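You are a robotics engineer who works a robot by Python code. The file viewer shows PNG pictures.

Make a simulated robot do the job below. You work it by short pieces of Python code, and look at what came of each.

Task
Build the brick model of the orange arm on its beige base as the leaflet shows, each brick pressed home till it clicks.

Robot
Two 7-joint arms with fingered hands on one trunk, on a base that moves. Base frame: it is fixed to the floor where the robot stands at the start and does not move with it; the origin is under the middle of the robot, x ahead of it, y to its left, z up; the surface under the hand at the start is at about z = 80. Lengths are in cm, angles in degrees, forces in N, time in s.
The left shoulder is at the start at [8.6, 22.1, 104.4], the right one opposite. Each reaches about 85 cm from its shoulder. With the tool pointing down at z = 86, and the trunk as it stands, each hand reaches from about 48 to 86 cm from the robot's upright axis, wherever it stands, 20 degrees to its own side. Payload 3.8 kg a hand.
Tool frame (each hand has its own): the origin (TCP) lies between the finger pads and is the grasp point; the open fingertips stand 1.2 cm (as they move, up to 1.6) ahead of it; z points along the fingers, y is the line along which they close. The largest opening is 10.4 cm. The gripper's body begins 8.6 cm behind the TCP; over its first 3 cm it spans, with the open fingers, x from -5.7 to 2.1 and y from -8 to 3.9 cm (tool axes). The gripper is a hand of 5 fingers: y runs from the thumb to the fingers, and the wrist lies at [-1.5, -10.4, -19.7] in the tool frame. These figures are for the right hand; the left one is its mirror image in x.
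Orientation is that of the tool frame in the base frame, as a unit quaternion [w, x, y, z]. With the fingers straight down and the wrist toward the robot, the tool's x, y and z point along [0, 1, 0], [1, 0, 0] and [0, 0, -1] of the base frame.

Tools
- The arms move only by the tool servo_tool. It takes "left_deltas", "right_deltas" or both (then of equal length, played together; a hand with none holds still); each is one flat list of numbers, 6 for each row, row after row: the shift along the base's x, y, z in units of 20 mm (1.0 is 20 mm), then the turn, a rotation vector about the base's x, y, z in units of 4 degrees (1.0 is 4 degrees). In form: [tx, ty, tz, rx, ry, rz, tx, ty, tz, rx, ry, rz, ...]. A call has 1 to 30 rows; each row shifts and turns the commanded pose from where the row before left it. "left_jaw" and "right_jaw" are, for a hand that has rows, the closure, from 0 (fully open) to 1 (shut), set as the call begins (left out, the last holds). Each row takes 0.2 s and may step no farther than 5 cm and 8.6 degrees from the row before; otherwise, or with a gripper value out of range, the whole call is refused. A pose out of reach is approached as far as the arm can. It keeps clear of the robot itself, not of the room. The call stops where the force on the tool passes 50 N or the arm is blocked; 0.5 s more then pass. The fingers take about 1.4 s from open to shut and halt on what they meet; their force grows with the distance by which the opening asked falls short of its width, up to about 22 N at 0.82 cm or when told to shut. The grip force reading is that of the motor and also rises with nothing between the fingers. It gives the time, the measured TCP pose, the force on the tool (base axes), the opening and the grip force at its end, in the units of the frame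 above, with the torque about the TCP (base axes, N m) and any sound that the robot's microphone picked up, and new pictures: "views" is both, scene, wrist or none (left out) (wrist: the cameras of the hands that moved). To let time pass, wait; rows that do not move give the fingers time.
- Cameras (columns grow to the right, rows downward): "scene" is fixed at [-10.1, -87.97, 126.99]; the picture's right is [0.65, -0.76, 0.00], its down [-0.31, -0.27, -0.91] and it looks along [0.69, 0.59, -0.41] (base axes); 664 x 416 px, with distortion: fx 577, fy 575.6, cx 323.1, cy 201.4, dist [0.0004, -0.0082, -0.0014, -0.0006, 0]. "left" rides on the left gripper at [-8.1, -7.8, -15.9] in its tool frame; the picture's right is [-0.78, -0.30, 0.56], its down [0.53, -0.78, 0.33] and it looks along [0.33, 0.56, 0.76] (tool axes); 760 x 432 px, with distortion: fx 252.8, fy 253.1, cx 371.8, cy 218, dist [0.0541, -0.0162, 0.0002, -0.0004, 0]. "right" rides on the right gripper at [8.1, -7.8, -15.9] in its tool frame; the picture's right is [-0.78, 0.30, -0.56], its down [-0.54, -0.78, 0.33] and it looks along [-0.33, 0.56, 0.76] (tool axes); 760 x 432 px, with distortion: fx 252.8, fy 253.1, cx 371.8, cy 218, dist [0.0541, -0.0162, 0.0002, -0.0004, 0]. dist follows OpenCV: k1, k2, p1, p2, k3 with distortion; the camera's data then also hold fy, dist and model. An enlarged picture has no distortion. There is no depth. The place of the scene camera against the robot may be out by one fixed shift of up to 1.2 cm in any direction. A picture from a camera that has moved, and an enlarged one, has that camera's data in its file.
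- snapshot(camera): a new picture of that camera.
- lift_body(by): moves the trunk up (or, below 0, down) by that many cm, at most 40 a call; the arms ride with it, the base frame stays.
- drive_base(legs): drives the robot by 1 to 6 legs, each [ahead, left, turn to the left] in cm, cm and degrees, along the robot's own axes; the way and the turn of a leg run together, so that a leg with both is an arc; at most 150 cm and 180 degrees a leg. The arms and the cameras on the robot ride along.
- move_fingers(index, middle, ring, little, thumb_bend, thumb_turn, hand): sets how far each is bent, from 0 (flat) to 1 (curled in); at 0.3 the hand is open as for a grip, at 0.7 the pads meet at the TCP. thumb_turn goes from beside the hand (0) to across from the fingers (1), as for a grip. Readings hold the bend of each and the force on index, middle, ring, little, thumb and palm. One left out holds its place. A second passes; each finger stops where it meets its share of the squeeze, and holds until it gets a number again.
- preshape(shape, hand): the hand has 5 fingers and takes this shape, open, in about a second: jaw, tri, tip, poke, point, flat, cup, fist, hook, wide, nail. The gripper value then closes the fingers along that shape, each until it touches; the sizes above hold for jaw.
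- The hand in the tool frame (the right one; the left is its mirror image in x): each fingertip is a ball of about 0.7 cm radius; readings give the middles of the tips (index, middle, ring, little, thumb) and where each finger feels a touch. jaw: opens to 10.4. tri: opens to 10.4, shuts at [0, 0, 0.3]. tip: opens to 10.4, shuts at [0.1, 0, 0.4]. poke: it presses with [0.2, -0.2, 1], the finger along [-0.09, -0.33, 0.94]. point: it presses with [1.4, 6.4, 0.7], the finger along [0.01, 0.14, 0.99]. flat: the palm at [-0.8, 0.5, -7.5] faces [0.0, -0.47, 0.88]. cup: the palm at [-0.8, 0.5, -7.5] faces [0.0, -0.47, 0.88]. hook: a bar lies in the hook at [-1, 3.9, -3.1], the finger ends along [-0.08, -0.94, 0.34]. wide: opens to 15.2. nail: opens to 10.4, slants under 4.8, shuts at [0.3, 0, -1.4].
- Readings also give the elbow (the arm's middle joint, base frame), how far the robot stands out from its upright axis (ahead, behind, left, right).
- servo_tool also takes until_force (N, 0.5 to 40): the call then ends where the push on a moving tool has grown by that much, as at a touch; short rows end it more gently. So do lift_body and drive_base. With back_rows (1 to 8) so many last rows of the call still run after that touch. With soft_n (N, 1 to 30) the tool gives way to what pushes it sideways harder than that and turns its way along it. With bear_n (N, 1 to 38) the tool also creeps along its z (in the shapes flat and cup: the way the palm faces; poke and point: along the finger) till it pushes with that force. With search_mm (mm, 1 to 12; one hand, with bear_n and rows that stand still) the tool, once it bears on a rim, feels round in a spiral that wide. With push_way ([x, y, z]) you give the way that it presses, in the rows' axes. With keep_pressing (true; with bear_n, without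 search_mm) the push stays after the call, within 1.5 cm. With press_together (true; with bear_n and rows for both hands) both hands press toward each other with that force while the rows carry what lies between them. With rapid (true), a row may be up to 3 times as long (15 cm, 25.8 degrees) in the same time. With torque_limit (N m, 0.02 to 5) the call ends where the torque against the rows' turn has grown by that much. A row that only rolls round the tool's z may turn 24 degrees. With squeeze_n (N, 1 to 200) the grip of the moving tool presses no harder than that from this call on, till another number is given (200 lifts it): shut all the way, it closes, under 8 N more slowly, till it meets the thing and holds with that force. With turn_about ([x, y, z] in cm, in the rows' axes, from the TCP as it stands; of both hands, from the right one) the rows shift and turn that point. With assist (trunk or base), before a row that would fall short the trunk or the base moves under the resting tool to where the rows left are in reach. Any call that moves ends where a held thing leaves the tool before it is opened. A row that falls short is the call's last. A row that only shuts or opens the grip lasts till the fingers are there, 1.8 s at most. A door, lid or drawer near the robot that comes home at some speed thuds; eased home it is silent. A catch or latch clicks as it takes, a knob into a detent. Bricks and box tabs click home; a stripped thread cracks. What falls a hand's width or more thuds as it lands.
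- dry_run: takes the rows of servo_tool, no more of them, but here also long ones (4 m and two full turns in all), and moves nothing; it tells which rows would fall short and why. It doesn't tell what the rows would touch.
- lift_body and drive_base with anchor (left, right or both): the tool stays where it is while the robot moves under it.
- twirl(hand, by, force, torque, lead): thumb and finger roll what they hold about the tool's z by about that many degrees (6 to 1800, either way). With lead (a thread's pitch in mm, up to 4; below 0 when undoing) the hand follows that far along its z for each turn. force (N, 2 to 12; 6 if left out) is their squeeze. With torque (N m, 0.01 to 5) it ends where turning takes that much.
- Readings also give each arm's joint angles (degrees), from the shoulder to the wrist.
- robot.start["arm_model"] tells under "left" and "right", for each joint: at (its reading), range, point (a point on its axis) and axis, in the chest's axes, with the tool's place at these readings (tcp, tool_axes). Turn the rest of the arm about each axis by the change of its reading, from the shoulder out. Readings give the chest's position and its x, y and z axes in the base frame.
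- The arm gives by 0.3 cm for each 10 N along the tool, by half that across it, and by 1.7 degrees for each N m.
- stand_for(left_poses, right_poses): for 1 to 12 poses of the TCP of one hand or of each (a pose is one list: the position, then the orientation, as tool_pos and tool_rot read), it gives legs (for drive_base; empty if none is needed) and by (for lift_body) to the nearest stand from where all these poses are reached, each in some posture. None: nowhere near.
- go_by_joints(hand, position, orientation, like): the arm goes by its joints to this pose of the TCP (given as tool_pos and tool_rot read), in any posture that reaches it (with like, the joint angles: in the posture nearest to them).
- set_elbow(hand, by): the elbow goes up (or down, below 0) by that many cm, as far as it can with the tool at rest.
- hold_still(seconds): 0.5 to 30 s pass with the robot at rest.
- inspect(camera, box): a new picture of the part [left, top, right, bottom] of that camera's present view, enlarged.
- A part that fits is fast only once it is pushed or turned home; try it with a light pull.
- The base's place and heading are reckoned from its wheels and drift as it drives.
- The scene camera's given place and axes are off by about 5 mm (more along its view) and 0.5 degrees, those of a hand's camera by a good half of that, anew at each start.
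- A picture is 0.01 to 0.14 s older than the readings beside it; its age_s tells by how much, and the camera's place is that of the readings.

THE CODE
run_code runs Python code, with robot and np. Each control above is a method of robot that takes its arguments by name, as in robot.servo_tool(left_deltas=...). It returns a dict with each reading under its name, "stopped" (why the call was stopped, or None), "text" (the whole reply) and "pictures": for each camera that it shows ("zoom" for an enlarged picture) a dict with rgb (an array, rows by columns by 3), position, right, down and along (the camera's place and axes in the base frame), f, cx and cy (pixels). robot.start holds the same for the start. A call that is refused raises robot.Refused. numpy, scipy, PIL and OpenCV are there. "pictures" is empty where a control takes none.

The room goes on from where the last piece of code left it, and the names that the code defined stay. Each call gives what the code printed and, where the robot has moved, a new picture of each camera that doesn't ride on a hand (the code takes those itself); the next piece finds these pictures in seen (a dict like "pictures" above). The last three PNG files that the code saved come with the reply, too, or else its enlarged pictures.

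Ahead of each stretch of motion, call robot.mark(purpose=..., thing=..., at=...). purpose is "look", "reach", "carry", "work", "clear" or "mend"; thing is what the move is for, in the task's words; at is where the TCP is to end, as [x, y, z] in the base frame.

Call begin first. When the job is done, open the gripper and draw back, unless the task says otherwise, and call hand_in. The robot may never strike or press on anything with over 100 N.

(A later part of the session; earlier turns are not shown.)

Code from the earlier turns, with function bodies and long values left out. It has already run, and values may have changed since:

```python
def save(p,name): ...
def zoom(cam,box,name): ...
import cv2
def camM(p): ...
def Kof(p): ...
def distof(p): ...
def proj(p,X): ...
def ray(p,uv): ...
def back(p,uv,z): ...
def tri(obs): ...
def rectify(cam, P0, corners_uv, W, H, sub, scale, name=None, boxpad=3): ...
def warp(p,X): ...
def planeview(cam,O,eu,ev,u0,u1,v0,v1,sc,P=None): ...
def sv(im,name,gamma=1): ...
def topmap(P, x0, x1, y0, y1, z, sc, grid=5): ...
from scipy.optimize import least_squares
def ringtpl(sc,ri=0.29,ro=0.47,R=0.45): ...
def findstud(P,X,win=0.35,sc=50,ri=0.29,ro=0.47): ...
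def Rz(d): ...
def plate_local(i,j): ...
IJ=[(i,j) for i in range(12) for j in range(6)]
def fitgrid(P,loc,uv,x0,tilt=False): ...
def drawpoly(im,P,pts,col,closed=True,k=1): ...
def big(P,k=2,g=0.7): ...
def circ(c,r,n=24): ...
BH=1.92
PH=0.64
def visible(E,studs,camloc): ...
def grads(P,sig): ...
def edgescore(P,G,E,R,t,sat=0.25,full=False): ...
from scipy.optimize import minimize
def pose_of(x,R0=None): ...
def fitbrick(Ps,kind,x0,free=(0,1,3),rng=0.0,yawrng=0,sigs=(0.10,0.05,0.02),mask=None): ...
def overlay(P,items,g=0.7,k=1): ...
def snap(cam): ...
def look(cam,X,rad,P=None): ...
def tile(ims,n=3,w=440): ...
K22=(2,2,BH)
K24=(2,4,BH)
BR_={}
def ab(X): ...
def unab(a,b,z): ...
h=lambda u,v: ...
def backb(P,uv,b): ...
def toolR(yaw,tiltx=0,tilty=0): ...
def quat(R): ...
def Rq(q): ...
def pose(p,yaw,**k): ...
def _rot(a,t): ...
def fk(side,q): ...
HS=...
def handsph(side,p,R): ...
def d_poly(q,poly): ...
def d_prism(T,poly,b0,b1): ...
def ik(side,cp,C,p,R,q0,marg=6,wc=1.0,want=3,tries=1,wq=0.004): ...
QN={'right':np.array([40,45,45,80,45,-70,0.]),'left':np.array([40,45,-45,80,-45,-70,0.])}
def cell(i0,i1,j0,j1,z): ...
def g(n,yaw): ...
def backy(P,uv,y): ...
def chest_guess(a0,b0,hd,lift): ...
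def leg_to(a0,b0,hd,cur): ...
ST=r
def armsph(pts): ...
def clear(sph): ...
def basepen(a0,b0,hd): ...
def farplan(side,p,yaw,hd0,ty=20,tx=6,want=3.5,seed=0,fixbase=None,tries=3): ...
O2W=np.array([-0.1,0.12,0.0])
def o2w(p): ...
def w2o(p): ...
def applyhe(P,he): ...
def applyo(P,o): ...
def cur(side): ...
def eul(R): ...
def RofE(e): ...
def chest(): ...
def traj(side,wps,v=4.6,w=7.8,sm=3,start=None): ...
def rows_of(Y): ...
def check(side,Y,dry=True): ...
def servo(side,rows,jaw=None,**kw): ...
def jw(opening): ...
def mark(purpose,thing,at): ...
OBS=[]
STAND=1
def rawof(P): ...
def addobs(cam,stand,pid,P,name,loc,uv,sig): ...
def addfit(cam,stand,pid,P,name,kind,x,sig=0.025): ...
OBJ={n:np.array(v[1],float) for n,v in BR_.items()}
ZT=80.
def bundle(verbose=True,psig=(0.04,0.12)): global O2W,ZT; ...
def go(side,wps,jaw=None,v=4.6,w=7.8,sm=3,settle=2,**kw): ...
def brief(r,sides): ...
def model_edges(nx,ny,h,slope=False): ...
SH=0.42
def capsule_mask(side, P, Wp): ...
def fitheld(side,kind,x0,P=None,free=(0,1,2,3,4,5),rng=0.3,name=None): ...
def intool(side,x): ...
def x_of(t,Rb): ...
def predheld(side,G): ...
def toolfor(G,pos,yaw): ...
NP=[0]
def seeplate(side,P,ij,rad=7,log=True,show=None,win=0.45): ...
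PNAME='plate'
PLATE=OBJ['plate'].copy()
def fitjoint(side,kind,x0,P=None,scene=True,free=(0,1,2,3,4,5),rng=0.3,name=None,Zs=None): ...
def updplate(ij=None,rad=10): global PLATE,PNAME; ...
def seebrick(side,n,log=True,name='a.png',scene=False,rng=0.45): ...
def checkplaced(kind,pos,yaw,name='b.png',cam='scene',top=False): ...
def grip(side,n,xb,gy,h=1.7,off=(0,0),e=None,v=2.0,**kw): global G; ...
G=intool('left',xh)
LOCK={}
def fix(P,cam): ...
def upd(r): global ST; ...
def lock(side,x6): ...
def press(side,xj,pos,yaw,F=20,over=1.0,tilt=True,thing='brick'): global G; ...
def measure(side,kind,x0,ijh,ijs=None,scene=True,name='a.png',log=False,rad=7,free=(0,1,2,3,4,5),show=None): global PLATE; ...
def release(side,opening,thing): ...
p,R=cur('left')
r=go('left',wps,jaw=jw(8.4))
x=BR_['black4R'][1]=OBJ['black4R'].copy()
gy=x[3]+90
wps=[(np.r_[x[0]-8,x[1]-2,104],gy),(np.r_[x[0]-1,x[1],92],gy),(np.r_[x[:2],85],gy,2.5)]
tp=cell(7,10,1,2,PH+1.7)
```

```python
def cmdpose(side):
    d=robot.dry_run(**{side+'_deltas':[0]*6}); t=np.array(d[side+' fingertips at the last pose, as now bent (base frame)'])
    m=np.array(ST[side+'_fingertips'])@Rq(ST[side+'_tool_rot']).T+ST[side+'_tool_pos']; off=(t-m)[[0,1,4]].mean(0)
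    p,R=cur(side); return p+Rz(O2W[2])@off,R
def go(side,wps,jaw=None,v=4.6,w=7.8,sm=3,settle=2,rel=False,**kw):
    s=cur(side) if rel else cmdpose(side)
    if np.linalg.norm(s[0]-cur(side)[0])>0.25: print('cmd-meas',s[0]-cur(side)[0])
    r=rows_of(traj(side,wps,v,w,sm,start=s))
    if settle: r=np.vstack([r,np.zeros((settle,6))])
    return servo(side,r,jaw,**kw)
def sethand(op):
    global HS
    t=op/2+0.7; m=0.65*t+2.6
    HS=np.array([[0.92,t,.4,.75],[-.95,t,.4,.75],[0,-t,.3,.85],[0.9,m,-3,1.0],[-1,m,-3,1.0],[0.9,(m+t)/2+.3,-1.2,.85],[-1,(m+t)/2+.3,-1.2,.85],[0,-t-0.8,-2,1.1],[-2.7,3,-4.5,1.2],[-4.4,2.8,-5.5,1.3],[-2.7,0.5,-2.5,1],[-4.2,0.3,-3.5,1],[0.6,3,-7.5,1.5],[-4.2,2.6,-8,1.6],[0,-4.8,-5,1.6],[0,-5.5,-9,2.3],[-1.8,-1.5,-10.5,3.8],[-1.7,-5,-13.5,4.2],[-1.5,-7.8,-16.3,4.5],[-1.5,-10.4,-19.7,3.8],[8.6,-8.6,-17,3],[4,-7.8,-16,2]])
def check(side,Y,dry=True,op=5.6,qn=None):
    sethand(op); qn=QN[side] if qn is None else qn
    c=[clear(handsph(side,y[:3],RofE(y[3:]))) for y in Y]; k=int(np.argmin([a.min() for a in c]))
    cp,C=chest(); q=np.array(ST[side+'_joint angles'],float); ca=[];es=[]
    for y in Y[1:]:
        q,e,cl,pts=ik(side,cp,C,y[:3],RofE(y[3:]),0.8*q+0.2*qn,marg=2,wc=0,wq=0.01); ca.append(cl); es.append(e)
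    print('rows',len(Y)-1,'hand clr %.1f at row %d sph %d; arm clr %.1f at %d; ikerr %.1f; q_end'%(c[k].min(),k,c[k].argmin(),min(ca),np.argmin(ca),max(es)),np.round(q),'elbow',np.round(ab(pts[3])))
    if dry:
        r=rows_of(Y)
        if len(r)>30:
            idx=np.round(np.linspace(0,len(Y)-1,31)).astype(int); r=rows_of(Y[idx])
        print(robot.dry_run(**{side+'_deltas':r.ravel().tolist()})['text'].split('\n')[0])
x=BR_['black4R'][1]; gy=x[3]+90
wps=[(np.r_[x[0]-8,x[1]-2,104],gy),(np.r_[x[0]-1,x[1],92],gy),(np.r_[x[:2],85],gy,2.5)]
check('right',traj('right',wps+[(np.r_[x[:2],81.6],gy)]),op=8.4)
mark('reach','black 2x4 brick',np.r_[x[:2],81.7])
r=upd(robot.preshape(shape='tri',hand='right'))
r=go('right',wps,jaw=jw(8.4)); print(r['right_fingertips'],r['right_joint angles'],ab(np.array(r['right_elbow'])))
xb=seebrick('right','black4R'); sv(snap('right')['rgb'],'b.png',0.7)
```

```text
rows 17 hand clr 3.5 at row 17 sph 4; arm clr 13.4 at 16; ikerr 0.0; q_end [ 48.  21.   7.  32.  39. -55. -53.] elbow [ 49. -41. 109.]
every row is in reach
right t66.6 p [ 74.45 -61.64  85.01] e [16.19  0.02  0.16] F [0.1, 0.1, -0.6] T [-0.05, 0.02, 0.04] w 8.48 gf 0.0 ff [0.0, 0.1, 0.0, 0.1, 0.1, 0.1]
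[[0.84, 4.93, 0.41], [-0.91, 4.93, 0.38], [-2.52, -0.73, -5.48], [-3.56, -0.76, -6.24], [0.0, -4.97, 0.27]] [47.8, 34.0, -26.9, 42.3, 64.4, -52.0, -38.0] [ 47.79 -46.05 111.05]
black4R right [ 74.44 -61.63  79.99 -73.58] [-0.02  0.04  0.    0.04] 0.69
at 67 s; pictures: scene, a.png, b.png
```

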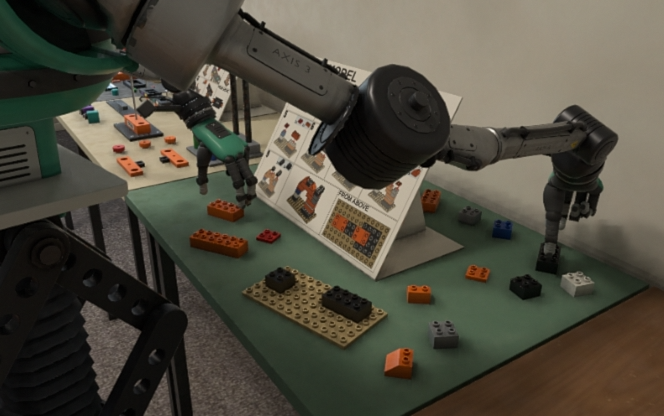

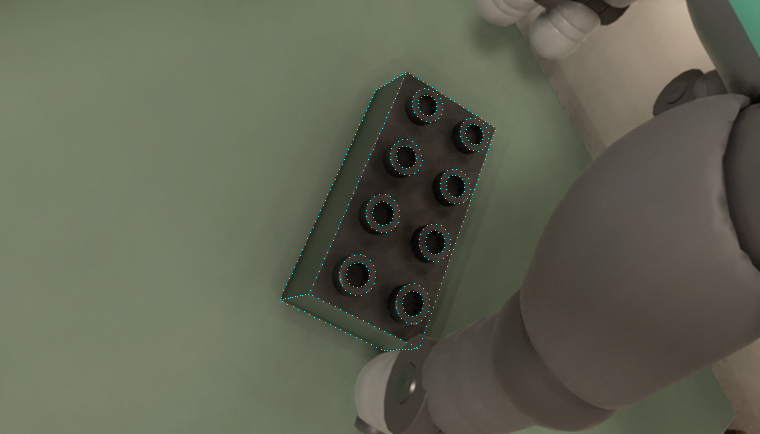

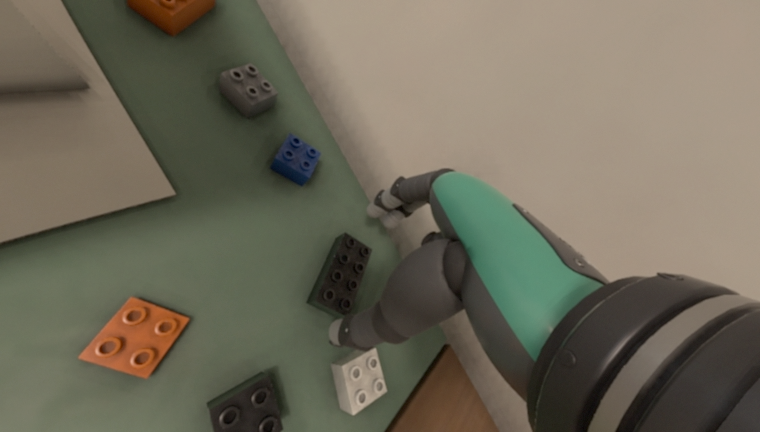

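```python
def grip(side,n,xb,gy,h=1.7,off=(0,0),e=None,v=2.0,**kw):
    global G
    e=np.array([gy,0,0.]) if e is None else np.array(e,float); R=RofE(e)
    tgt=np.r_[xb[:2],ZT+h]+R[:,0]*off[0]+R[:,1]*off[1]
    r=go(side,[(tgt,e)],v=v,sm=2,settle=1,until_force=8)
    if r['stopped']: return r
    r=servo(side,np.zeros(6),jaw=1,**kw); print(r[side+'_fingertips'],r.get(side+'_touch'))
    G=intool(side,xb); print('G',G[0]); return r
r=grip('right','black4R',xb,xb[3]+90,h=1.72)
xh,s=fitjoint('right',K24,xb,scene=False,free=(0,1,3),name='a.png'); print(xh,s)
G=intool('right',xh)
tp,te=toolfor(G,cell(7,10,1,2,PH+SH+0.9)+[-0.6,0,0],PLATE[3]); print(tp,te)
p,R=cur('right')
wps=[(p+[0,0,4.5],eul(R),3),(tp+[14,-13,4.5],te+[-35,0,0]),(tp+[-0.3,-1,3.5],te,3.5),(tp,te,1.5)]
check('right',traj('right',wps),op=6.4)
if r['right_gripper_width']>5 and abs(te[0]-90)<10:
    mark('carry','black 2x4 brick',tp-[0,0,1.3])
    r=go('right',wps,settle=3); print(r['right_joint angles'])
    sv(snap('right')['rgb'],'c.png',0.7)
    xj=measure('right',K24,predheld('right',G),[(i,j) for i in range(3,12) for j in range(0,3) if j==0 or i<6],log=True,show='b.png'); print(predheld('right',G),cell(7,10,1,2,PH),PLATE)
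```

```text
right t68.6 p [ 74.44 -61.61  81.75] e [16.61  0.05  0.32] F [0.3, -0.3, 0.1] T [0.02, -0.01, 0.02] w 8.48 gf 0.1 ff [0.0, 0.0, 0.0, 0.1, 0.1, 0.1]
right t70.1 p [ 74.45 -61.6   81.76] e [16.61  0.05  0.32] F [0.1, -0.4, -0.3] T [0.01, 0.0, -0.01] w 5.8 gf 21.7 ff [4.7, 5.8, 0.0, 0.1, 10.5, 0.1]
[[0.89, 3.47, 0.38], [-0.96, 3.54, 0.37], [-2.49, -0.66, -5.64], [-3.63, -0.79, -6.25], [0.03, -3.78, 0.34]] [[0.94, 3.14, 0.4], [-0.92, 2.97, 0.43], None, None, [-0.01, -3.29, 0.28]]
G [-0.03 -0.01  1.77]
[ 74.2  -61.76  79.99 -73.8    0.     0.  ] [0.72]
[ 38.65 -45.46  83.72] [90.49  0.05  0.32]
rows 17 hand clr 3.9 at row 0 sph 13; arm clr 14.1 at 0; ikerr 0.0; q_end [-22.  35.   9. 118.  72. -90. -84.] elbow [ 22. -53. 104.]
every row is in reach
right t74.2 p [ 38.42 -45.48  83.83] e [90.21 -0.23 -0.11] F [0.4, -0.1, -0.5] T [-0.03, 0.01, 0.0] w 5.33 gf 21.5 ff [11.8, 10.8, 0.0, 0.1, 22.6, 0.1]
[-25.1, 68.3, -4.4, 118.3, 94.2, -60.6, -80.7]
plate scene 60 [ 41.04 -40.81  79.84   0.34] 3.57 [ 40.92 -40.91  79.92   0.3   -0.21   0.7 ] 3.52
plate d [-0.07 -0.03  0.    0.22]
plate right 9 [ 40.87 -41.1   79.94   0.11] 0.1 [ 40.88 -41.08  79.92   0.17   0.2   -0.19] 0.09
held [ 38.7  -45.6   81.89  -0.75   0.43  -1.58] [0.68 0.6 ]
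[ 38.51 -45.75  82.06  -0.2    0.44  -0.27] [ 39.27 -45.78  80.63] [ 40.85 -40.98  79.99   0.3 ]
at 74 s; pictures: scene, c.png, b.png, a.png
```

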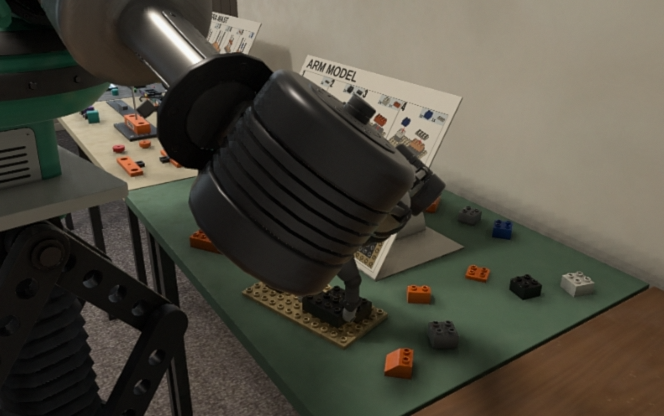

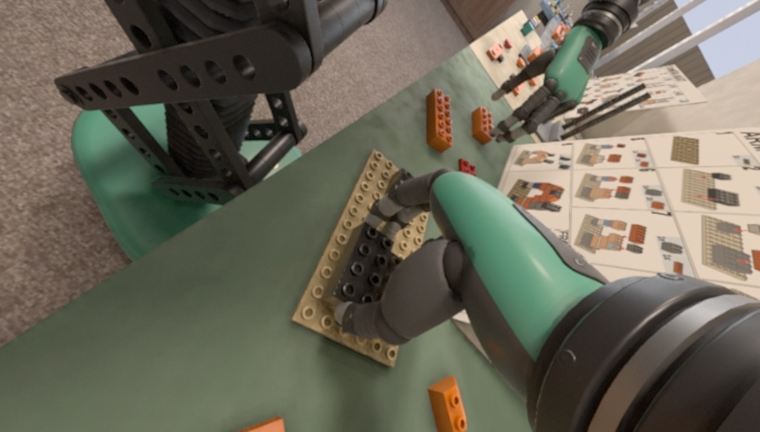

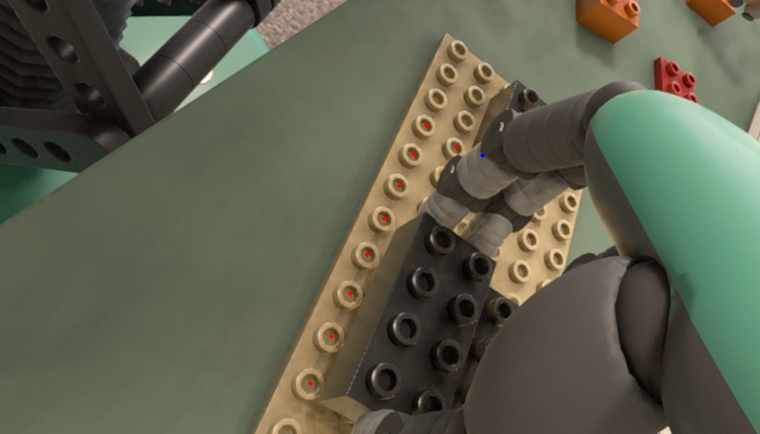

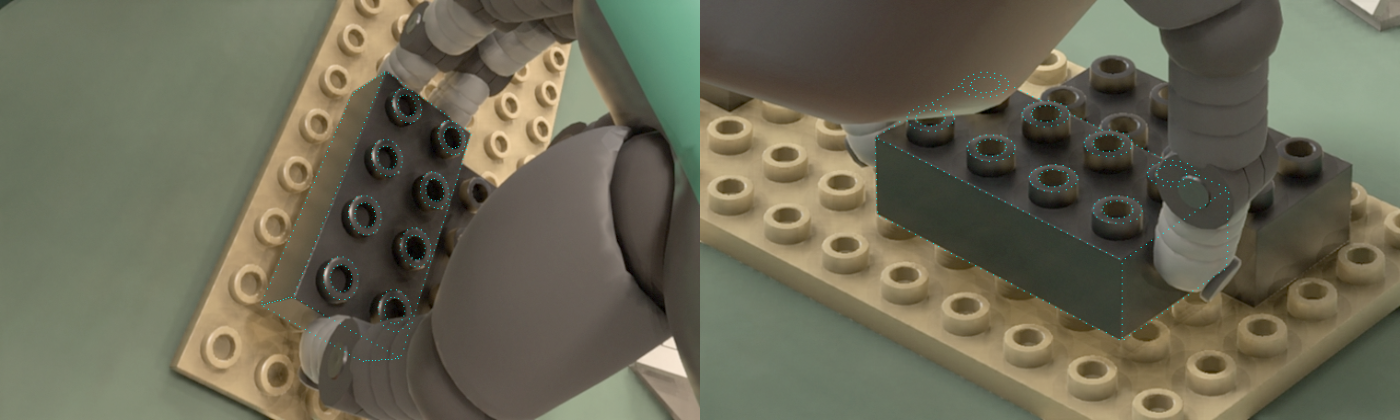

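```python
PLACED=[(K22,(1,2,2,3),PH,0),(K24,(7,10,3,4),PH,0)]
def placed_pose(e): return np.r_[cell(*e[1],e[2]),PLATE[3]+e[3]]
def boxhidden(c,W,kind,x,pad=0.05,top=SH):
    R,t=pose_of(x); o=(c-t)@R; d=(W-t)@R-o; lo=np.array([-kind[0]*.8-pad,-kind[1]*.8-pad,0]); hi=np.array([kind[0]*.8+pad,kind[1]*.8+pad,kind[2]+top])
    d=np.where(np.abs(d)<1e-9,1e-9,d); t1=(lo-o)/d; t2=(hi-o)/d; tn=np.minimum(t1,t2).max(1); tf=np.maximum(t1,t2).min(1)
    return (tn<tf)&(tn<0.999)
def seeplate(side,P=None,ij=None,rad=9,log=True,show=None,win=0.5,held=None,ctr=None):
    ij=ij or IJ; loc=np.array([plate_local(i,j) for i,j in ij])+[0,0,PH+SH]; W=loc@Rz(PLATE[3]).T+PLATE[:3]
    P=P or snap(side); ok=np.ones(len(W),bool)
    for e in PLACED: ok&=~boxhidden(P['position'],W,e[0],placed_pose(e),pad=0.35)
    if held is not None: ok&=~boxhidden(P['position'],W,held[0],held[1],pad=0.35)
    if side!='scene': ok&=capsule_mask(side,P,W)
    uv=proj(P,W); hh,ww=P['rgb'].shape[:2]; ok&=(uv[:,0]>10)&(uv[:,0]<ww-10)&(uv[:,1]>10)&(uv[:,1]<hh-10)
    loc=loc[ok];W=W[ok];uv=uv[ok]; m=0.9*P['f']/np.linalg.norm(W-P['position'],axis=1).min()
    b=[max(0,uv[:,0].min()-m),max(0,uv[:,1].min()-m),min(ww,uv[:,0].max()+m),min(hh,uv[:,1].max()+m)]
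    Z=fix(robot.inspect(camera=side,box=[int(round(v)) for v in b])['pictures']['zoom'],side)
    f=[findstud(Z,w,win=win) for w in W]; uv=np.array([a[0] for a in f]); sc=np.array([a[1] for a in f])
    D=back(Z,uv,W[0,2])[:,:2]-W[:,:2]; best=None; rs=np.random.RandomState(0)
    def des(k): q=W[k,:2]-W[:,:2].mean(0); o=np.ones(len(q)); z=0*o; return np.c_[o,z,-q[:,1],q[:,0]],np.c_[z,o,q[:,0],q[:,1]]
    Ax,Ay=des(np.arange(len(W)))
    for it in range(300):
        k=rs.choice(len(W),2,replace=False); c=np.linalg.lstsq(np.vstack([Ax[k],Ay[k]]),np.r_[D[k,0],D[k,1]],rcond=None)[0]
        if abs(c[3])>0.025 or abs(c[2])>0.08: continue
        inl=np.hypot(Ax@c-D[:,0],Ay@c-D[:,1])<0.05; s=np.clip(sc[inl],0,None).sum()
        if best is None or s>best[0]: best=(s,inl)
    keep=best[1]; x=np.r_[PLATE]
    for it in range(3):
        x,e=fitgrid(Z,loc[keep],uv[keep],x); er=np.linalg.norm(proj(Z,loc@Rz(x[3]).T+x[:3])-uv,axis=1); keep=er<max(0.5,3*np.median(er[keep]))
    x,e=fitgrid(Z,loc[keep],uv[keep],x)
    def f6(y): R,t=pose_of(y); return np.r_[(proj(Z,loc[keep]@R.T+t)-uv[keep]).ravel()/0.15,y[4:]/(0.05 if side=='scene' else 0.3),(y[2]-ZT)/(0.02 if side=='scene' else 0.3)]
    s6=least_squares(f6,np.r_[x,0,0]); x6=s6.x; print('plate',side,keep.sum(),'/',len(keep),round(e,2),x6)
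    if show:
        im=big(Z,1)
        for u,k in zip(uv,keep): cv2.circle(im,(int(round(u[0])),int(round(u[1]))),2,(255,0,0) if k else (0,0,255),-1)
        sv(im,show)
    if log:
        NP[0]+=1; k=np.where(keep)[0]; k=k[np.round(np.linspace(0,len(k)-1,min(12,len(k)))).astype(int)]
        addobs(side,STAND,'p%d'%NP[0],Z,PNAME,loc[k],uv[k],0.4)
    return x6
def updplate(held=None,show=None):
    global PLATE,PNAME
    LOCK.pop('scene',None); x=seeplate('scene',log=False,held=held,show=show,win=0.6); old=PLATE.copy(); PLATE=np.r_[x[:2],ZT,x[3]]; print('plate moved',PLATE-old)
    if np.abs((PLATE-OBJ[PNAME])*[1,1,0,0.15]).max()>0.025:
        NP[0]+=1; PNAME='plate%d'%NP[0]; OBJ[PNAME]=PLATE.copy(); seeplate('scene',log=True,held=held)
    return x
def measure(side,kind,x0,scene=True,name='a.png',log=True,free=(0,1,2,3,4,5),show=None,useplate=True,ij=None):
    LOCK.clear()
    if useplate: xs=updplate(held=(kind,x0)); lock('scene',xs)
    xp=seeplate(side,log=log and useplate,held=(kind,x0),show=show,ij=ij); lock(side,xp)
    R,t=LOCK[side]; x0=np.r_[x0,0,0][:6]; x0[:3]=R@x0[:3]+t
    xj,s=fitjoint(side,kind,x0,scene=scene,name=name,free=free); print('held',xj,s); return xj
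OBS=[o for o in OBS if o['pid']!='p%d'%NP[0]]
xj=measure('right',K24,xj,show='b.png'); print(cell(7,10,1,2,PH),PLATE)
```

```text
plate scene 21 / 33 0.11 [ 40.89 -40.98  80.01   0.07   0.01  -0.01]
plate moved [ 0.05 -0.    0.   -0.24]
plate scene 22 / 33 0.13 [ 40.89 -40.98  80.01   0.07   0.02  -0.03]
plate right 23 / 28 0.12 [ 40.86 -41.12  79.97   0.11  -0.07   0.01]
held [ 38.64 -45.68  81.99  -1.16  -0.17  -1.04] [0.71 0.61]
[ 39.3  -45.78  80.63] [ 40.89 -40.98  79.99   0.07]
at 74 s; pictures: b.png, a.png
```

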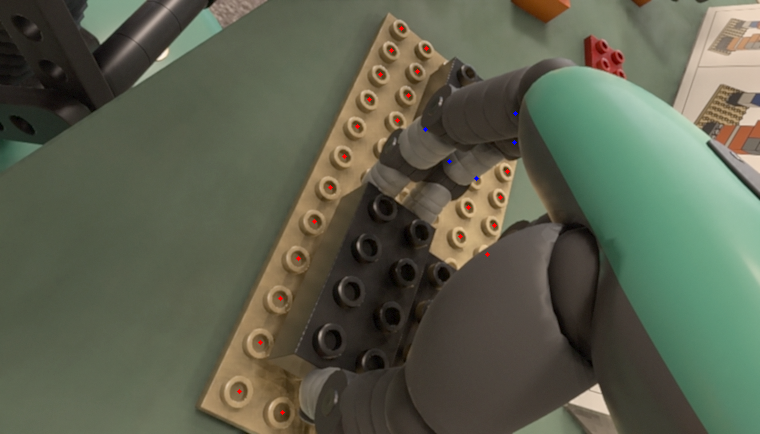

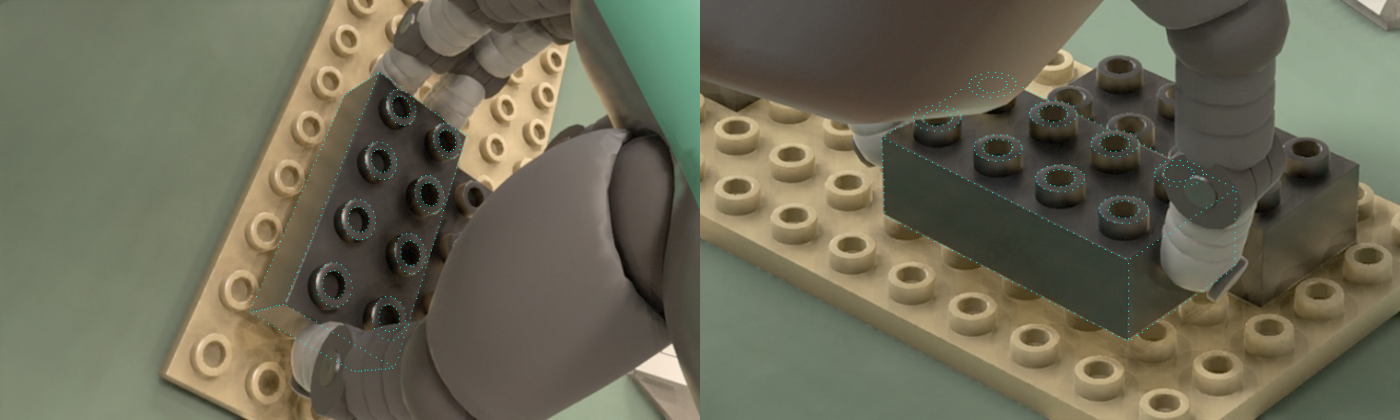

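```python
def press(side,xj,pos,yaw,F=20,tilt=True,thing='brick',step=0.17):
    global G
    x=np.array(xj,float); over=F*0.03+0.6
    if not tilt: x[4:]=0
    G=intool(side,x); tp,te=toolfor(G,pos,yaw); p,R=cur(side); print('corr',tp-p,te-eul(R))
    mark('work',thing,tp)
    hz=max(min(SH+0.35,p[2]-tp[2]-0.05),SH+0.1)
    Y1=traj(side,[(tp+[0,0,hz],te,0.5)],sm=1,w=1.5); r1=rows_of(Y1)
    n=int(np.ceil((hz+over)/step)); r2=np.tile([0,0,-(hz+over)/n/2,0,0,0],(n,1))
    r=servo(side,np.vstack([r1,r2]),until_force=F)
    print('pred',predheld(side,G),'target',pos,'CLICK' if 'click' in r['text'] else 'no click'); return r
def brief(r,sides):
    for s in sides:
        p,R=cur(s); print(s,'t%.1f'%r['time'],'p',p,'e',eul(R),'F',r[s+'_ft_force'],'T',r[s+'_torque'],'w',r[s+'_gripper_width'],'gf',r[s+'_grip_force'],'ff',r[s+'_finger forces'])
    ex=[l[:110] for l in r['text'].split('\n') if not any(l.startswith(k) for k in('time','left_','right_','trunk','robot x','stands','chest','left joints allow','right joints allow'))]
    if r['stopped'] or ex: print('  >>',ex)
r=press('right',xj,cell(7,10,1,2,PH),PLATE[3],F=33,thing='black 2x4 brick')
xj=measure('right',K24,predheld('right',G),log=False); print(cell(7,10,1,2,PH),PLATE)
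```

```text
corr [ 0.68 -0.11 -1.36] [ 1.22  1.04 -0.18]
right t78.1 p [ 39.49 -45.55  82.25] e [91.7   0.91 -0.13] F [-0.3, 0.2, 6.8] T [0.06, 0.0, 0.01] w 5.24 gf 22.0 ff [10.6, 10.8, 0.0, 0.0, 22.4, 0.0]
  >> ['heard: click', 'stopped in row 16 (right hand): the force on the tool changed by as much as was asked; the commanded pose now ']
pred [ 39.67 -45.74  80.41   0.34  -0.17   0.1 ] target [ 39.3  -45.78  80.63] CLICK
plate scene 7 / 36 0.11 [ 41.13 -41.    80.05   0.5   -0.07  -0.01]
plate moved [ 0.24 -0.02  0.    0.43]
plate scene 9 / 36 0.2 [ 41.14 -40.98  80.04   0.61  -0.04   0.01]
plate right 21 / 30 0.1 [ 41.19 -41.    79.98   0.6    0.06   0.  ]
held [ 39.62 -45.82  80.61   0.52  -0.08  -0.65] [0.73 0.49]
[ 39.57 -45.81  80.63] [ 41.13 -41.    79.99   0.5 ]
at 78 s; pictures: scene, a.png
```

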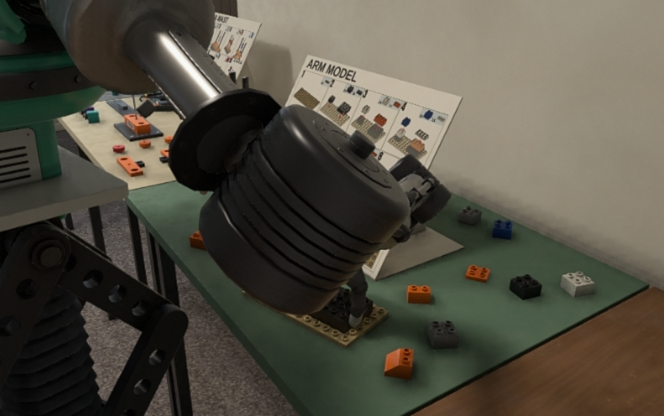

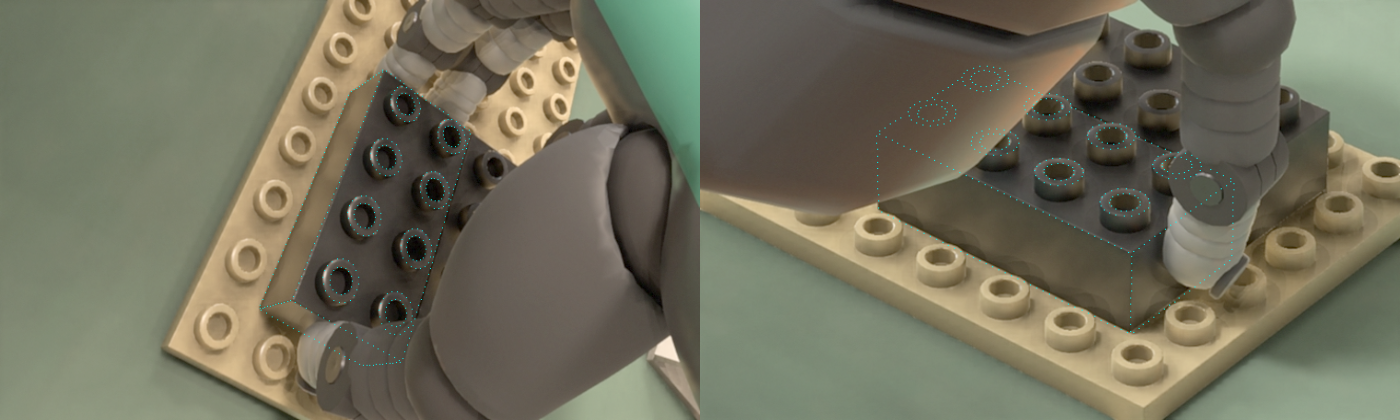

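```python
PLACED.append((K24,(7,10,1,2),PH,0))
def release(side,opening,thing):
    p,R=cur(side); mark('clear',thing,p+[0,0,4]); d=cmdpose(side)[0]-p; print('cmd-meas',d)
    if d[2]<-0.45: servo(side,[[0,0,-d[2]/2/2,0,0,0]]*2)
    return servo(side,np.zeros(6),jaw=jw(opening))
r=release('right',8.0,'black 2x4 brick')
p,R=cur('right'); x=BR_['white'][1]=OBJ['white'].copy(); gy=x[3]
wps=[(p+[0,0,5],eul(R),2.5),(np.r_[x[0]-12,x[1]+4,90],gy+35),(np.r_[x[:2],87.5],gy),(np.r_[x[:2],84.5],gy,2.5)]
check('right',traj('right',wps+[(np.r_[x[:2],81.6],gy)]))
mark('reach','white 2x2 brick',np.r_[x[:2],81.5])
Y=traj('right',wps,start=cmdpose('right')); rr=np.vstack([rows_of(Y),np.zeros((2,6))])
r=servo('right',rr[:4]); r=servo('right',rr[4:],jaw=jw(5.4)) if 0 else None
```

```text
cmd-meas [-0.13 -0.05 -0.14]
right t80.2 p [ 39.59 -45.62  82.29] e [91.7   1.03 -0.13] F [0.0, 0.2, -0.7] T [0.01, 0.01, 0.0] w 7.83 gf 0.1 ff [0.0, 0.1, 0.1, 0.0, 0.0, 0.0]
rows 22 hand clr 5.2 at row 19 sph 20; arm clr 12.8 at 21; ikerr 0.0; q_end [ 28.  20.   9.  63.   4. -56.  16.] elbow [ 42. -42. 103.]
every row is in reach
right t81.5 p [ 40.98 -47.03  87.26] e [84.93  1.06 -0.53] F [0.0, 0.8, -0.2] T [0.02, -0.02, 0.01] w 7.7 gf 0.0 ff [0.1, 0.0, 0.1, 0.0, 0.0, 0.1]
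at 82 s; pictures: scene
```

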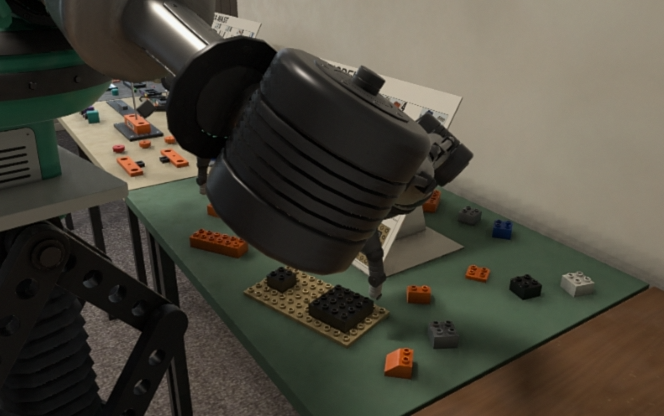

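```python
r=servo('right',rr[4:],jaw=jw(5.4)); print('cmd-meas',cmdpose('right')[0]-cur('right')[0])
xw=seebrick('right','white'); updplate(); checkplaced(K24,cell(7,10,1,2,PH),PLATE[3])
bundle()
```

```text
right t85.6 p [ 69.49 -67.79  84.6 ] e [-33.19   0.15  -0.21] F [-0.4, -1.1, -0.3] T [-0.02, -0.01, 0.0] w 5.32 gf 0.1 ff [0.1, 0.1, 0.0, 0.0, 0.0, 0.0]
cmd-meas [ 0.04 -0.1   0.02]
white right [ 69.49 -68.    79.99 -33.22] [-0.02 -0.13  0.   -0.07] 0.77
plate scene 36 / 36 0.17 [ 41.21 -41.04  80.02   0.84   0.01  -0.01]
plate moved [ 0.08 -0.04  0.    0.34]
plate scene 36 / 36 0.18 [ 41.21 -41.04  80.02   0.83  -0.    -0.01]
placed dz 0.03 score 0.75
left [-0.05  0.2  -0.02  0.02 -0.06  0.08] sd [0.08 0.06 0.1  0.09 0.08 0.08]
right [ 0.19  0.11  0.   -0.15 -0.01 -0.17] sd [0.08 0.06 0.1  0.08 0.07 0.07]
scene [-0.71 -0.36  0.59  0.04 -0.09 -0.1 ] sd [0.11 0.11 0.07 0.02 0.08 0.04]
ZT 79.99 sd 0.12 O2W [0.09 0.17 0.08] rms 0.28 max 1.10 [] plate [ 40.53 -40.71  79.99  -0.95]
at 86 s; pictures: scene, a.png, b.png
```

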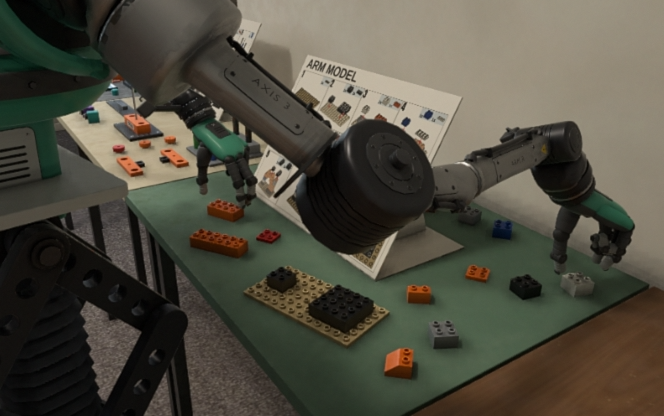

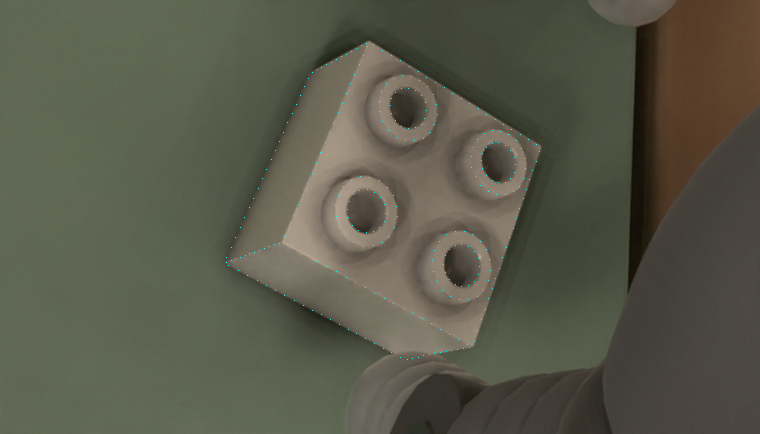

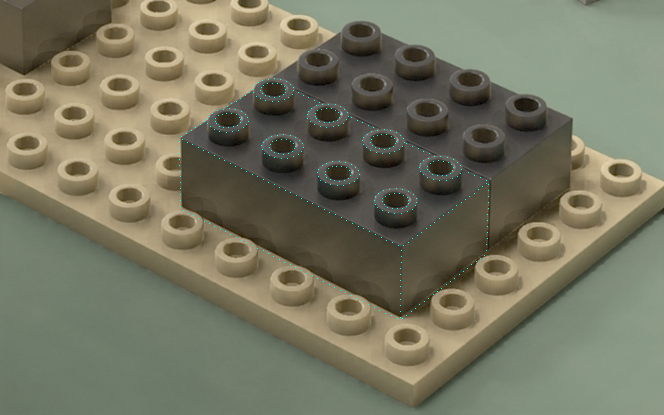

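```python
PLATE[:]=OBJ[PNAME]
def carry(side,kind,pos,yaw,via,thing,hover=0.9,off=(0,0,0),op=3.2,lift=4.5,run=True,scene=True,useplate=True,**kw):
    global xj
    tp,te=toolfor(G,np.array(pos)+[0,0,SH+hover]+off,yaw); p,R=cur(side)
    wps=[(p+[0,0,lift],eul(R),3)]+via(tp,te)+[(tp+[0,0,2.2],te,3.8),(tp,te,1.5)]
    print('hover',tp,te); check(side,traj(side,wps),op=op)
    if not run: return wps
    mark('carry',thing,tp-[0,0,SH+hover]-off)
    r=go(side,wps,settle=3,**kw); print(r[side+'_joint angles'],'cmd-meas',cmdpose(side)[0]-cur(side)[0])
    xj=measure(side,kind,predheld(side,G),scene=scene,useplate=useplate); print('pred',predheld(side,G),'target',cell_now(pos),PLATE[3]); return r
def cell_now(pos): return pos
xw=seebrick('right','white',log=False,name=None)
r=grip('right','white',xw,xw[3],h=1.5)
xh,s=fitjoint('right',K22,xw,scene=False,free=(0,1,3),name='b.png'); print(xh,s); G=intool('right',xh)
wps=carry('right',K22,cell(1,2,2,3,PH+BH),PLATE[3],lambda tp,te:[([46,-53,88.5],te+[-12,0,0]),(tp+[0,-5,3],te)],'white 2x2 brick',run=False)
```

```text
white right [ 69.54 -68.01  79.99 -33.22] [ 0.03 -0.13  0.   -0.06] 0.77
right t87.6 p [ 69.56 -67.94  81.35] e [-33.2   -0.19   0.36] F [0.0, 0.2, 0.0] T [0.02, 0.01, -0.02] w 5.32 gf 0.0 ff [0.0, 0.0, 0.0, 0.0, 0.1, 0.0]
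right t89.5 p [ 69.56 -67.92  81.35] e [-33.2   -0.04   0.41] F [0.3, -0.5, -1.0] T [-0.01, -0.02, -0.02] w 2.55 gf 22.1 ff [10.6, 9.8, 0.0, 0.0, 20.5, 0.0]
[[0.94, 1.87, 0.45], [-0.9, 1.91, 0.36], [-2.49, -0.79, -5.92], [-3.63, -0.82, -6.57], [0.01, -2.16, 0.19]] [[0.84, 1.51, 0.33], [-1.07, 1.51, 0.32], None, None, [-0.04, -1.71, 0.34]]
G [-0.08  0.05  1.36]
[ 69.33 -67.93  79.99 -33.17   0.     0.  ] [0.66]
hover [ 41.36 -34.48  85.23] [ 0.82 -0.04  0.41]
rows 16 hand clr 3.7 at row 4 sph 20; arm clr 13.4 at 0; ikerr 1.4; q_end [-34.  19. -17. 140.  -9. -66.  23.] elbow [ 13. -46. 102.]
right hand would fall short: row 12 (row 12: joint 4 at its end (1 is at the shoulder); short by 2.7 cm and 2.0 degrees; another posture of the arm reaches the last pose; with assist the robot looks for a place from which the rows are in reach)
at 89 s; pictures: scene, b.png
```

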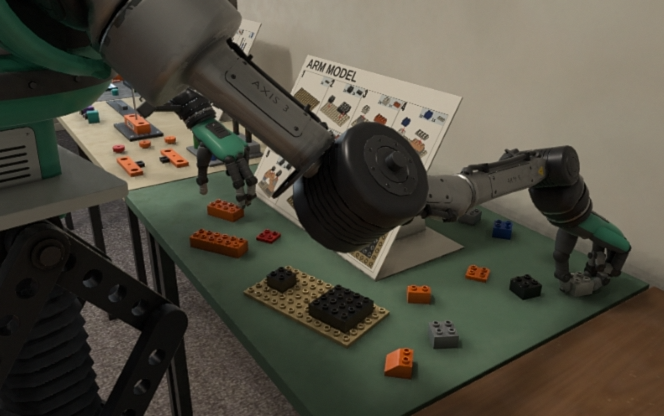

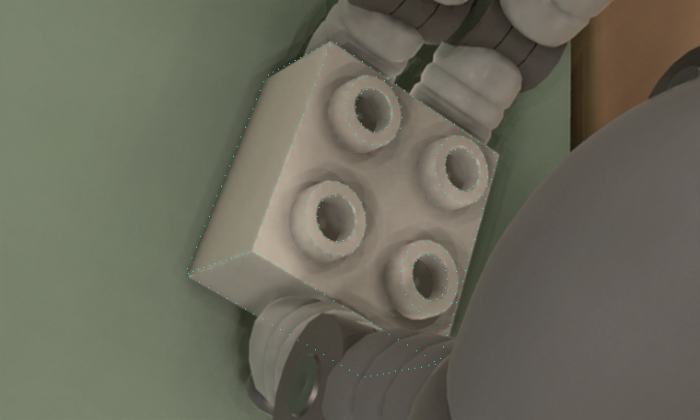

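```python
via=lambda tp,te:[([52,-57,88.5],te+[-70,0,0]),([43,-44,88.5],te+[-20,0,0])]
wps=carry('right',K22,cell(1,2,2,3,PH+BH),PLATE[3]+90,via,'white 2x2 brick',run=False)
```

```text
hover [ 41.05 -34.44  85.23] [90.82 -0.04  0.41]
rows 21 hand clr 5.0 at row 3 sph 20; arm clr 13.4 at 0; ikerr 0.0; q_end [ -9.  39. -14. 123.  66. -82. -65.] elbow [ 27. -52. 103.]
every row is in reach
at 89 s; pictures: scene
```

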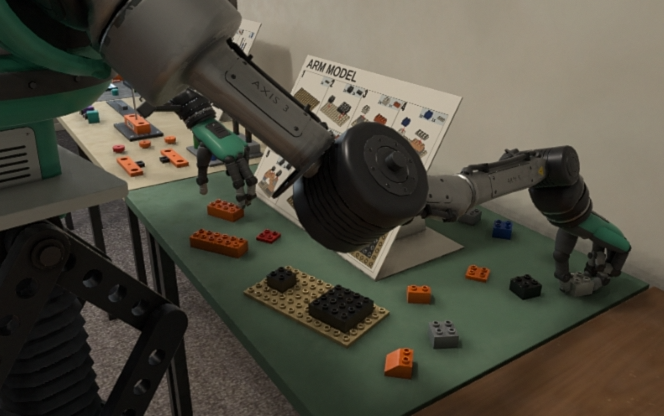

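```python
r=carry('right',K22,cell(1,2,2,3,PH+BH),PLATE[3]+90,via,'white 2x2 brick',scene=False,useplate=False)
sv(snap('right')['rgb'],'c.png',0.7)
x0=predheld('right',G); R_,t_=LOCK['right']; x0[:3]=R_@x0[:3]+t_
print(fitjoint('right',K22,x0,scene=False,free=(0,1,3)), x0)
```

```text
hover [ 41.05 -34.44  85.23] [90.82 -0.04  0.41]
rows 21 hand clr 5.0 at row 3 sph 20; arm clr 13.4 at 0; ikerr 0.0; q_end [ -9.  39. -14. 123.  66. -82. -65.] elbow [ 27. -52. 103.]
every row is in reach
right t94.5 p [ 41.01 -34.49  84.8 ] e [90.77 -0.23  0.23] F [-0.1, 0.0, 0.3] T [-0.03, -0.04, -0.01] w 2.42 gf 21.6 ff [10.3, 9.6, 0.0, 0.0, 19.8, 0.1]
[2.3, 57.7, -31.6, 122.7, 77.1, -63.4, -59.1] cmd-meas [0.08 0.05 0.41]
plate right 29 / 29 0.15 [ 41.25 -40.96  80.04   0.85  -0.17   0.16]
held [ 41.14 -34.58  83.56  91.39  -0.63  -0.22] [0.76]
pred [ 41.15 -34.66  83.44  90.8    0.18  -0.19] target [ 41.18 -34.62  82.55] 0.852591442458732
(array([ 41.21, -34.47,  83.41,  91.75,   0.18,  -0.19]), array([0.74])) [ 41.17 -34.73  83.41  90.8    0.18  -0.19]
at 95 s; pictures: scene, a.png, c.png
```

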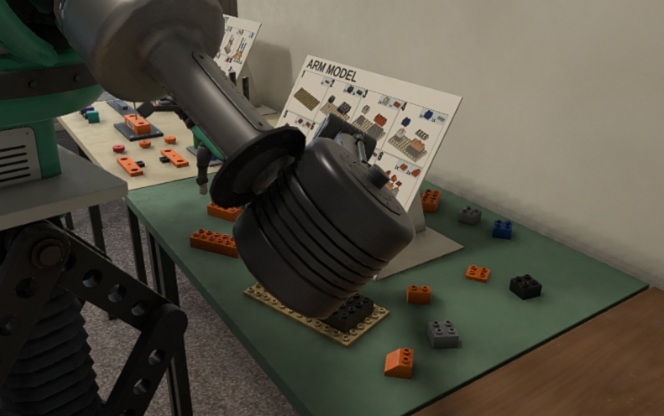

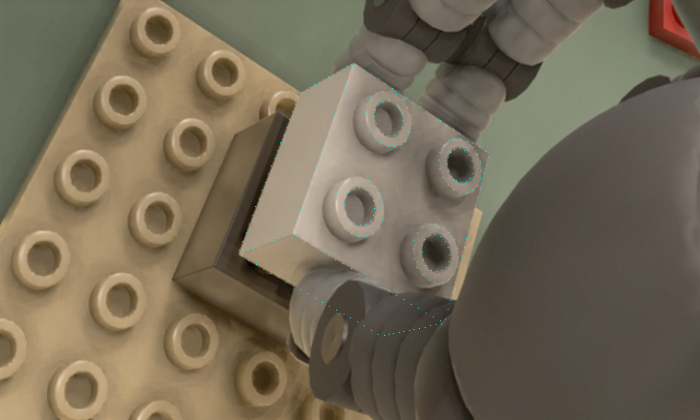

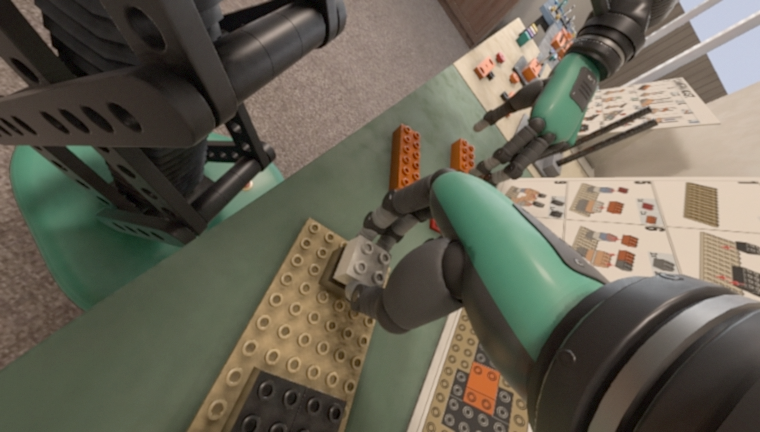

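```python
def fitjoint(side,kind,x0,P=None,scene=True,free=(0,1,2,3,4,5),rng=0.3,name=None,cams=None,prior=None):
    x=np.r_[x0,0,0][:6].astype(float); rad=1.6+kind[1]*0.75; cams=cams or ([side,'scene'] if scene else [side])
    Ps=[look(c,x[:3]+[0,0,1],rad) for c in cams]; xin=x.copy()
    E,st=model_edges(*kind); free=list(free)
    for sg in (0.1,0.05,0.025,0.015):
        Gs=[grads(Q,max(0.8,sg*Q['f']/((x[:3]-Q['position'])@Q['along']))) for Q in Ps]
        R,t=pose_of(x); Es=[]
        for Q in Ps:
            e=E[visible(E,st,(Q['position']-t)@R)]
            if side!='scene': e=e[capsule_mask(side,Q,e[:,:3]@R.T+t)]
            for pe in PLACED:
                if np.linalg.norm(placed_pose(pe)[:3]-t)>0.6: e=e[~boxhidden(Q['position'],e[:,:3]@R.T+t,pe[0],placed_pose(pe),pad=-0.06,top=-0.03)]
            Es.append(e)
        scl=np.array([1,1,1,15,15,15])[free]*sg
        def sc(y):
            R,t=pose_of(y); return [edgescore(Q,Gq,e,R,t) for Q,Gq,e in zip(Ps,Gs,Es)]
        if sg==0.1 and rng:
            c=[(np.mean(sc(x+[dx,dy,dz,0,0,0])),dx,dy,dz) for dx in np.arange(-rng,rng+.01,0.15) for dy in np.arange(-rng,rng+.01,0.15) for dz in ((-0.15,0,0.15,0.3) if 2 in free and len(Ps)>1 else (0,))]; c.sort(); x[:3]+=c[-1][1:]
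        def f(u):
            y=x.copy(); y[free]+=u*scl; return -np.mean(sc(y))+3e-4*((y[4]-xin[4])**2+(y[5]-xin[5])**2)
        for rep in range(2):
            r=minimize(f,np.zeros(len(free)),method='Nelder-Mead',options=dict(xatol=0.03,fatol=1e-5,initial_simplex=np.vstack([np.zeros(len(free)),np.eye(len(free))])))
            x[free]+=r.x*scl
    if name:
        ims=[cv2.resize(overlay(Q,[(kind,x)],g=0.6),(700,420)) for Q in Ps]; sv(np.hstack(ims),name)
    return x,np.round(sc(x),2)
xl_=seeplate('left',log=False,held=(K22,xj),show='b.png'); lock('left',xl_)
x2,s=fitjoint('right',K22,xj,cams=['right','left'],name='a.png'); print(x2,s)
```

```text
plate left 15 / 17 0.28 [ 41.14 -40.87  80.19   0.88  -0.07   0.03]
[ 41.24 -34.47  83.39  91.57  -0.26  -0.7 ] [0.74 0.11]
at 95 s; pictures: b.png, a.png
```

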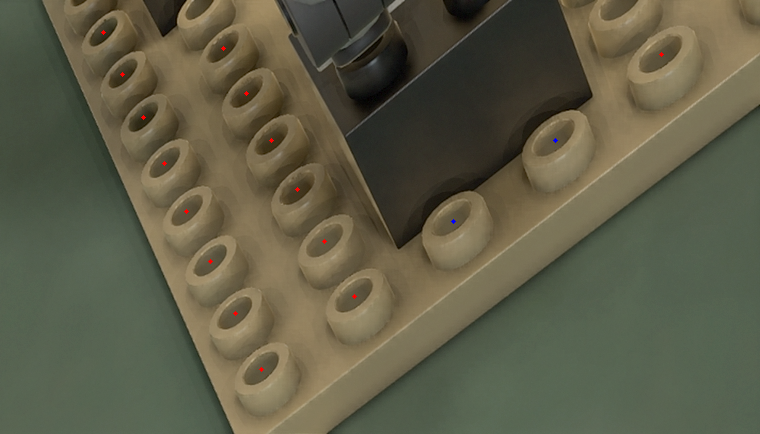

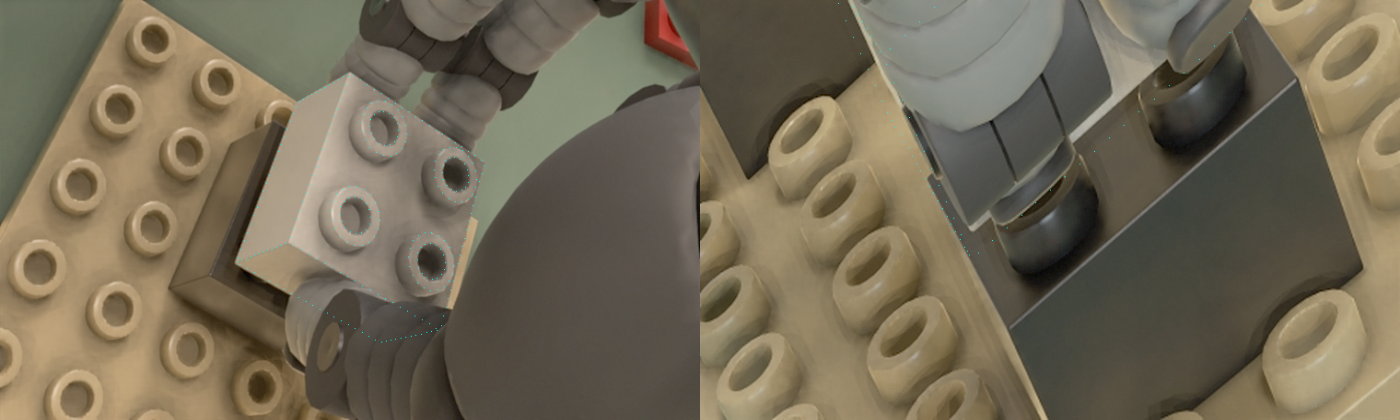

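```python
def press(side,xj,pos,yaw,F=20,tilt=True,thing='brick',step=0.17,**kw):
    global G
    x=np.array(xj,float); over=F*0.03+0.7
    if not tilt: x[4:]=0
    G=intool(side,x); tp,te=toolfor(G,pos,yaw); p,R=cur(side); c=cmdpose(side)[0]; print('corr',tp-p,te-eul(R),'cmd-meas',c-p)
    mark('work',thing,tp)
    s=p+(c-p)*[0.6,0.6,1]
    hz=max(min(SH+0.4,p[2]-tp[2]-0.05),SH+0.15)
    Y1=traj(side,[(tp+[0,0,hz],te,0.5)],sm=1,w=1.5,start=(s,R)); r1=rows_of(Y1)
    n=int(np.ceil((hz+over)/step)); r2=np.tile([0,0,-(hz+over)/n/2,0,0,0],(n,1))
    r=servo(side,np.vstack([r1,r2]),until_force=F,**kw)
    print('pred',predheld(side,G),'target',pos,'CLICK' if 'click' in r['text'] else 'no click'); return r
r=press('right',xj,cell(1,2,2,3,PH+BH),PLATE[3]+90,F=20,thing='white 2x2 brick')
xj=measure('right',K22,predheld('right',G),scene=False,useplate=False); print(cell(1,2,2,3,PH+BH),PLATE)
```

```text
corr [ 0.05 -0.05 -1.01] [-0.54  0.21 -0.63] cmd-meas [0.08 0.05 0.41]
right t97.8 p [ 41.2  -34.41  83.88] e [90.2  -0.23 -0.8 ] F [0.7, -0.1, 3.9] T [0.03, 0.0, -0.01] w 2.42 gf 22.0 ff [11.0, 10.0, 0.0, 0.0, 21.0, 0.0]
  >> ['heard: click', 'stopped in row 14 (right hand): the force on the tool changed by as much as was asked; the commanded pose now ']
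pred [ 41.32 -34.48  82.63  90.82   0.4   -0.21] target [ 41.18 -34.62  82.55] CLICK
plate right 29 / 29 0.16 [ 41.24 -41.03  80.03   1.02  -0.29   0.13]
held [ 41.21 -34.62  82.54  90.83   0.47  -0.16] [0.76]
[ 41.18 -34.62  82.55] [ 41.28 -41.02  79.99   0.85]
at 98 s; pictures: scene, a.png
```

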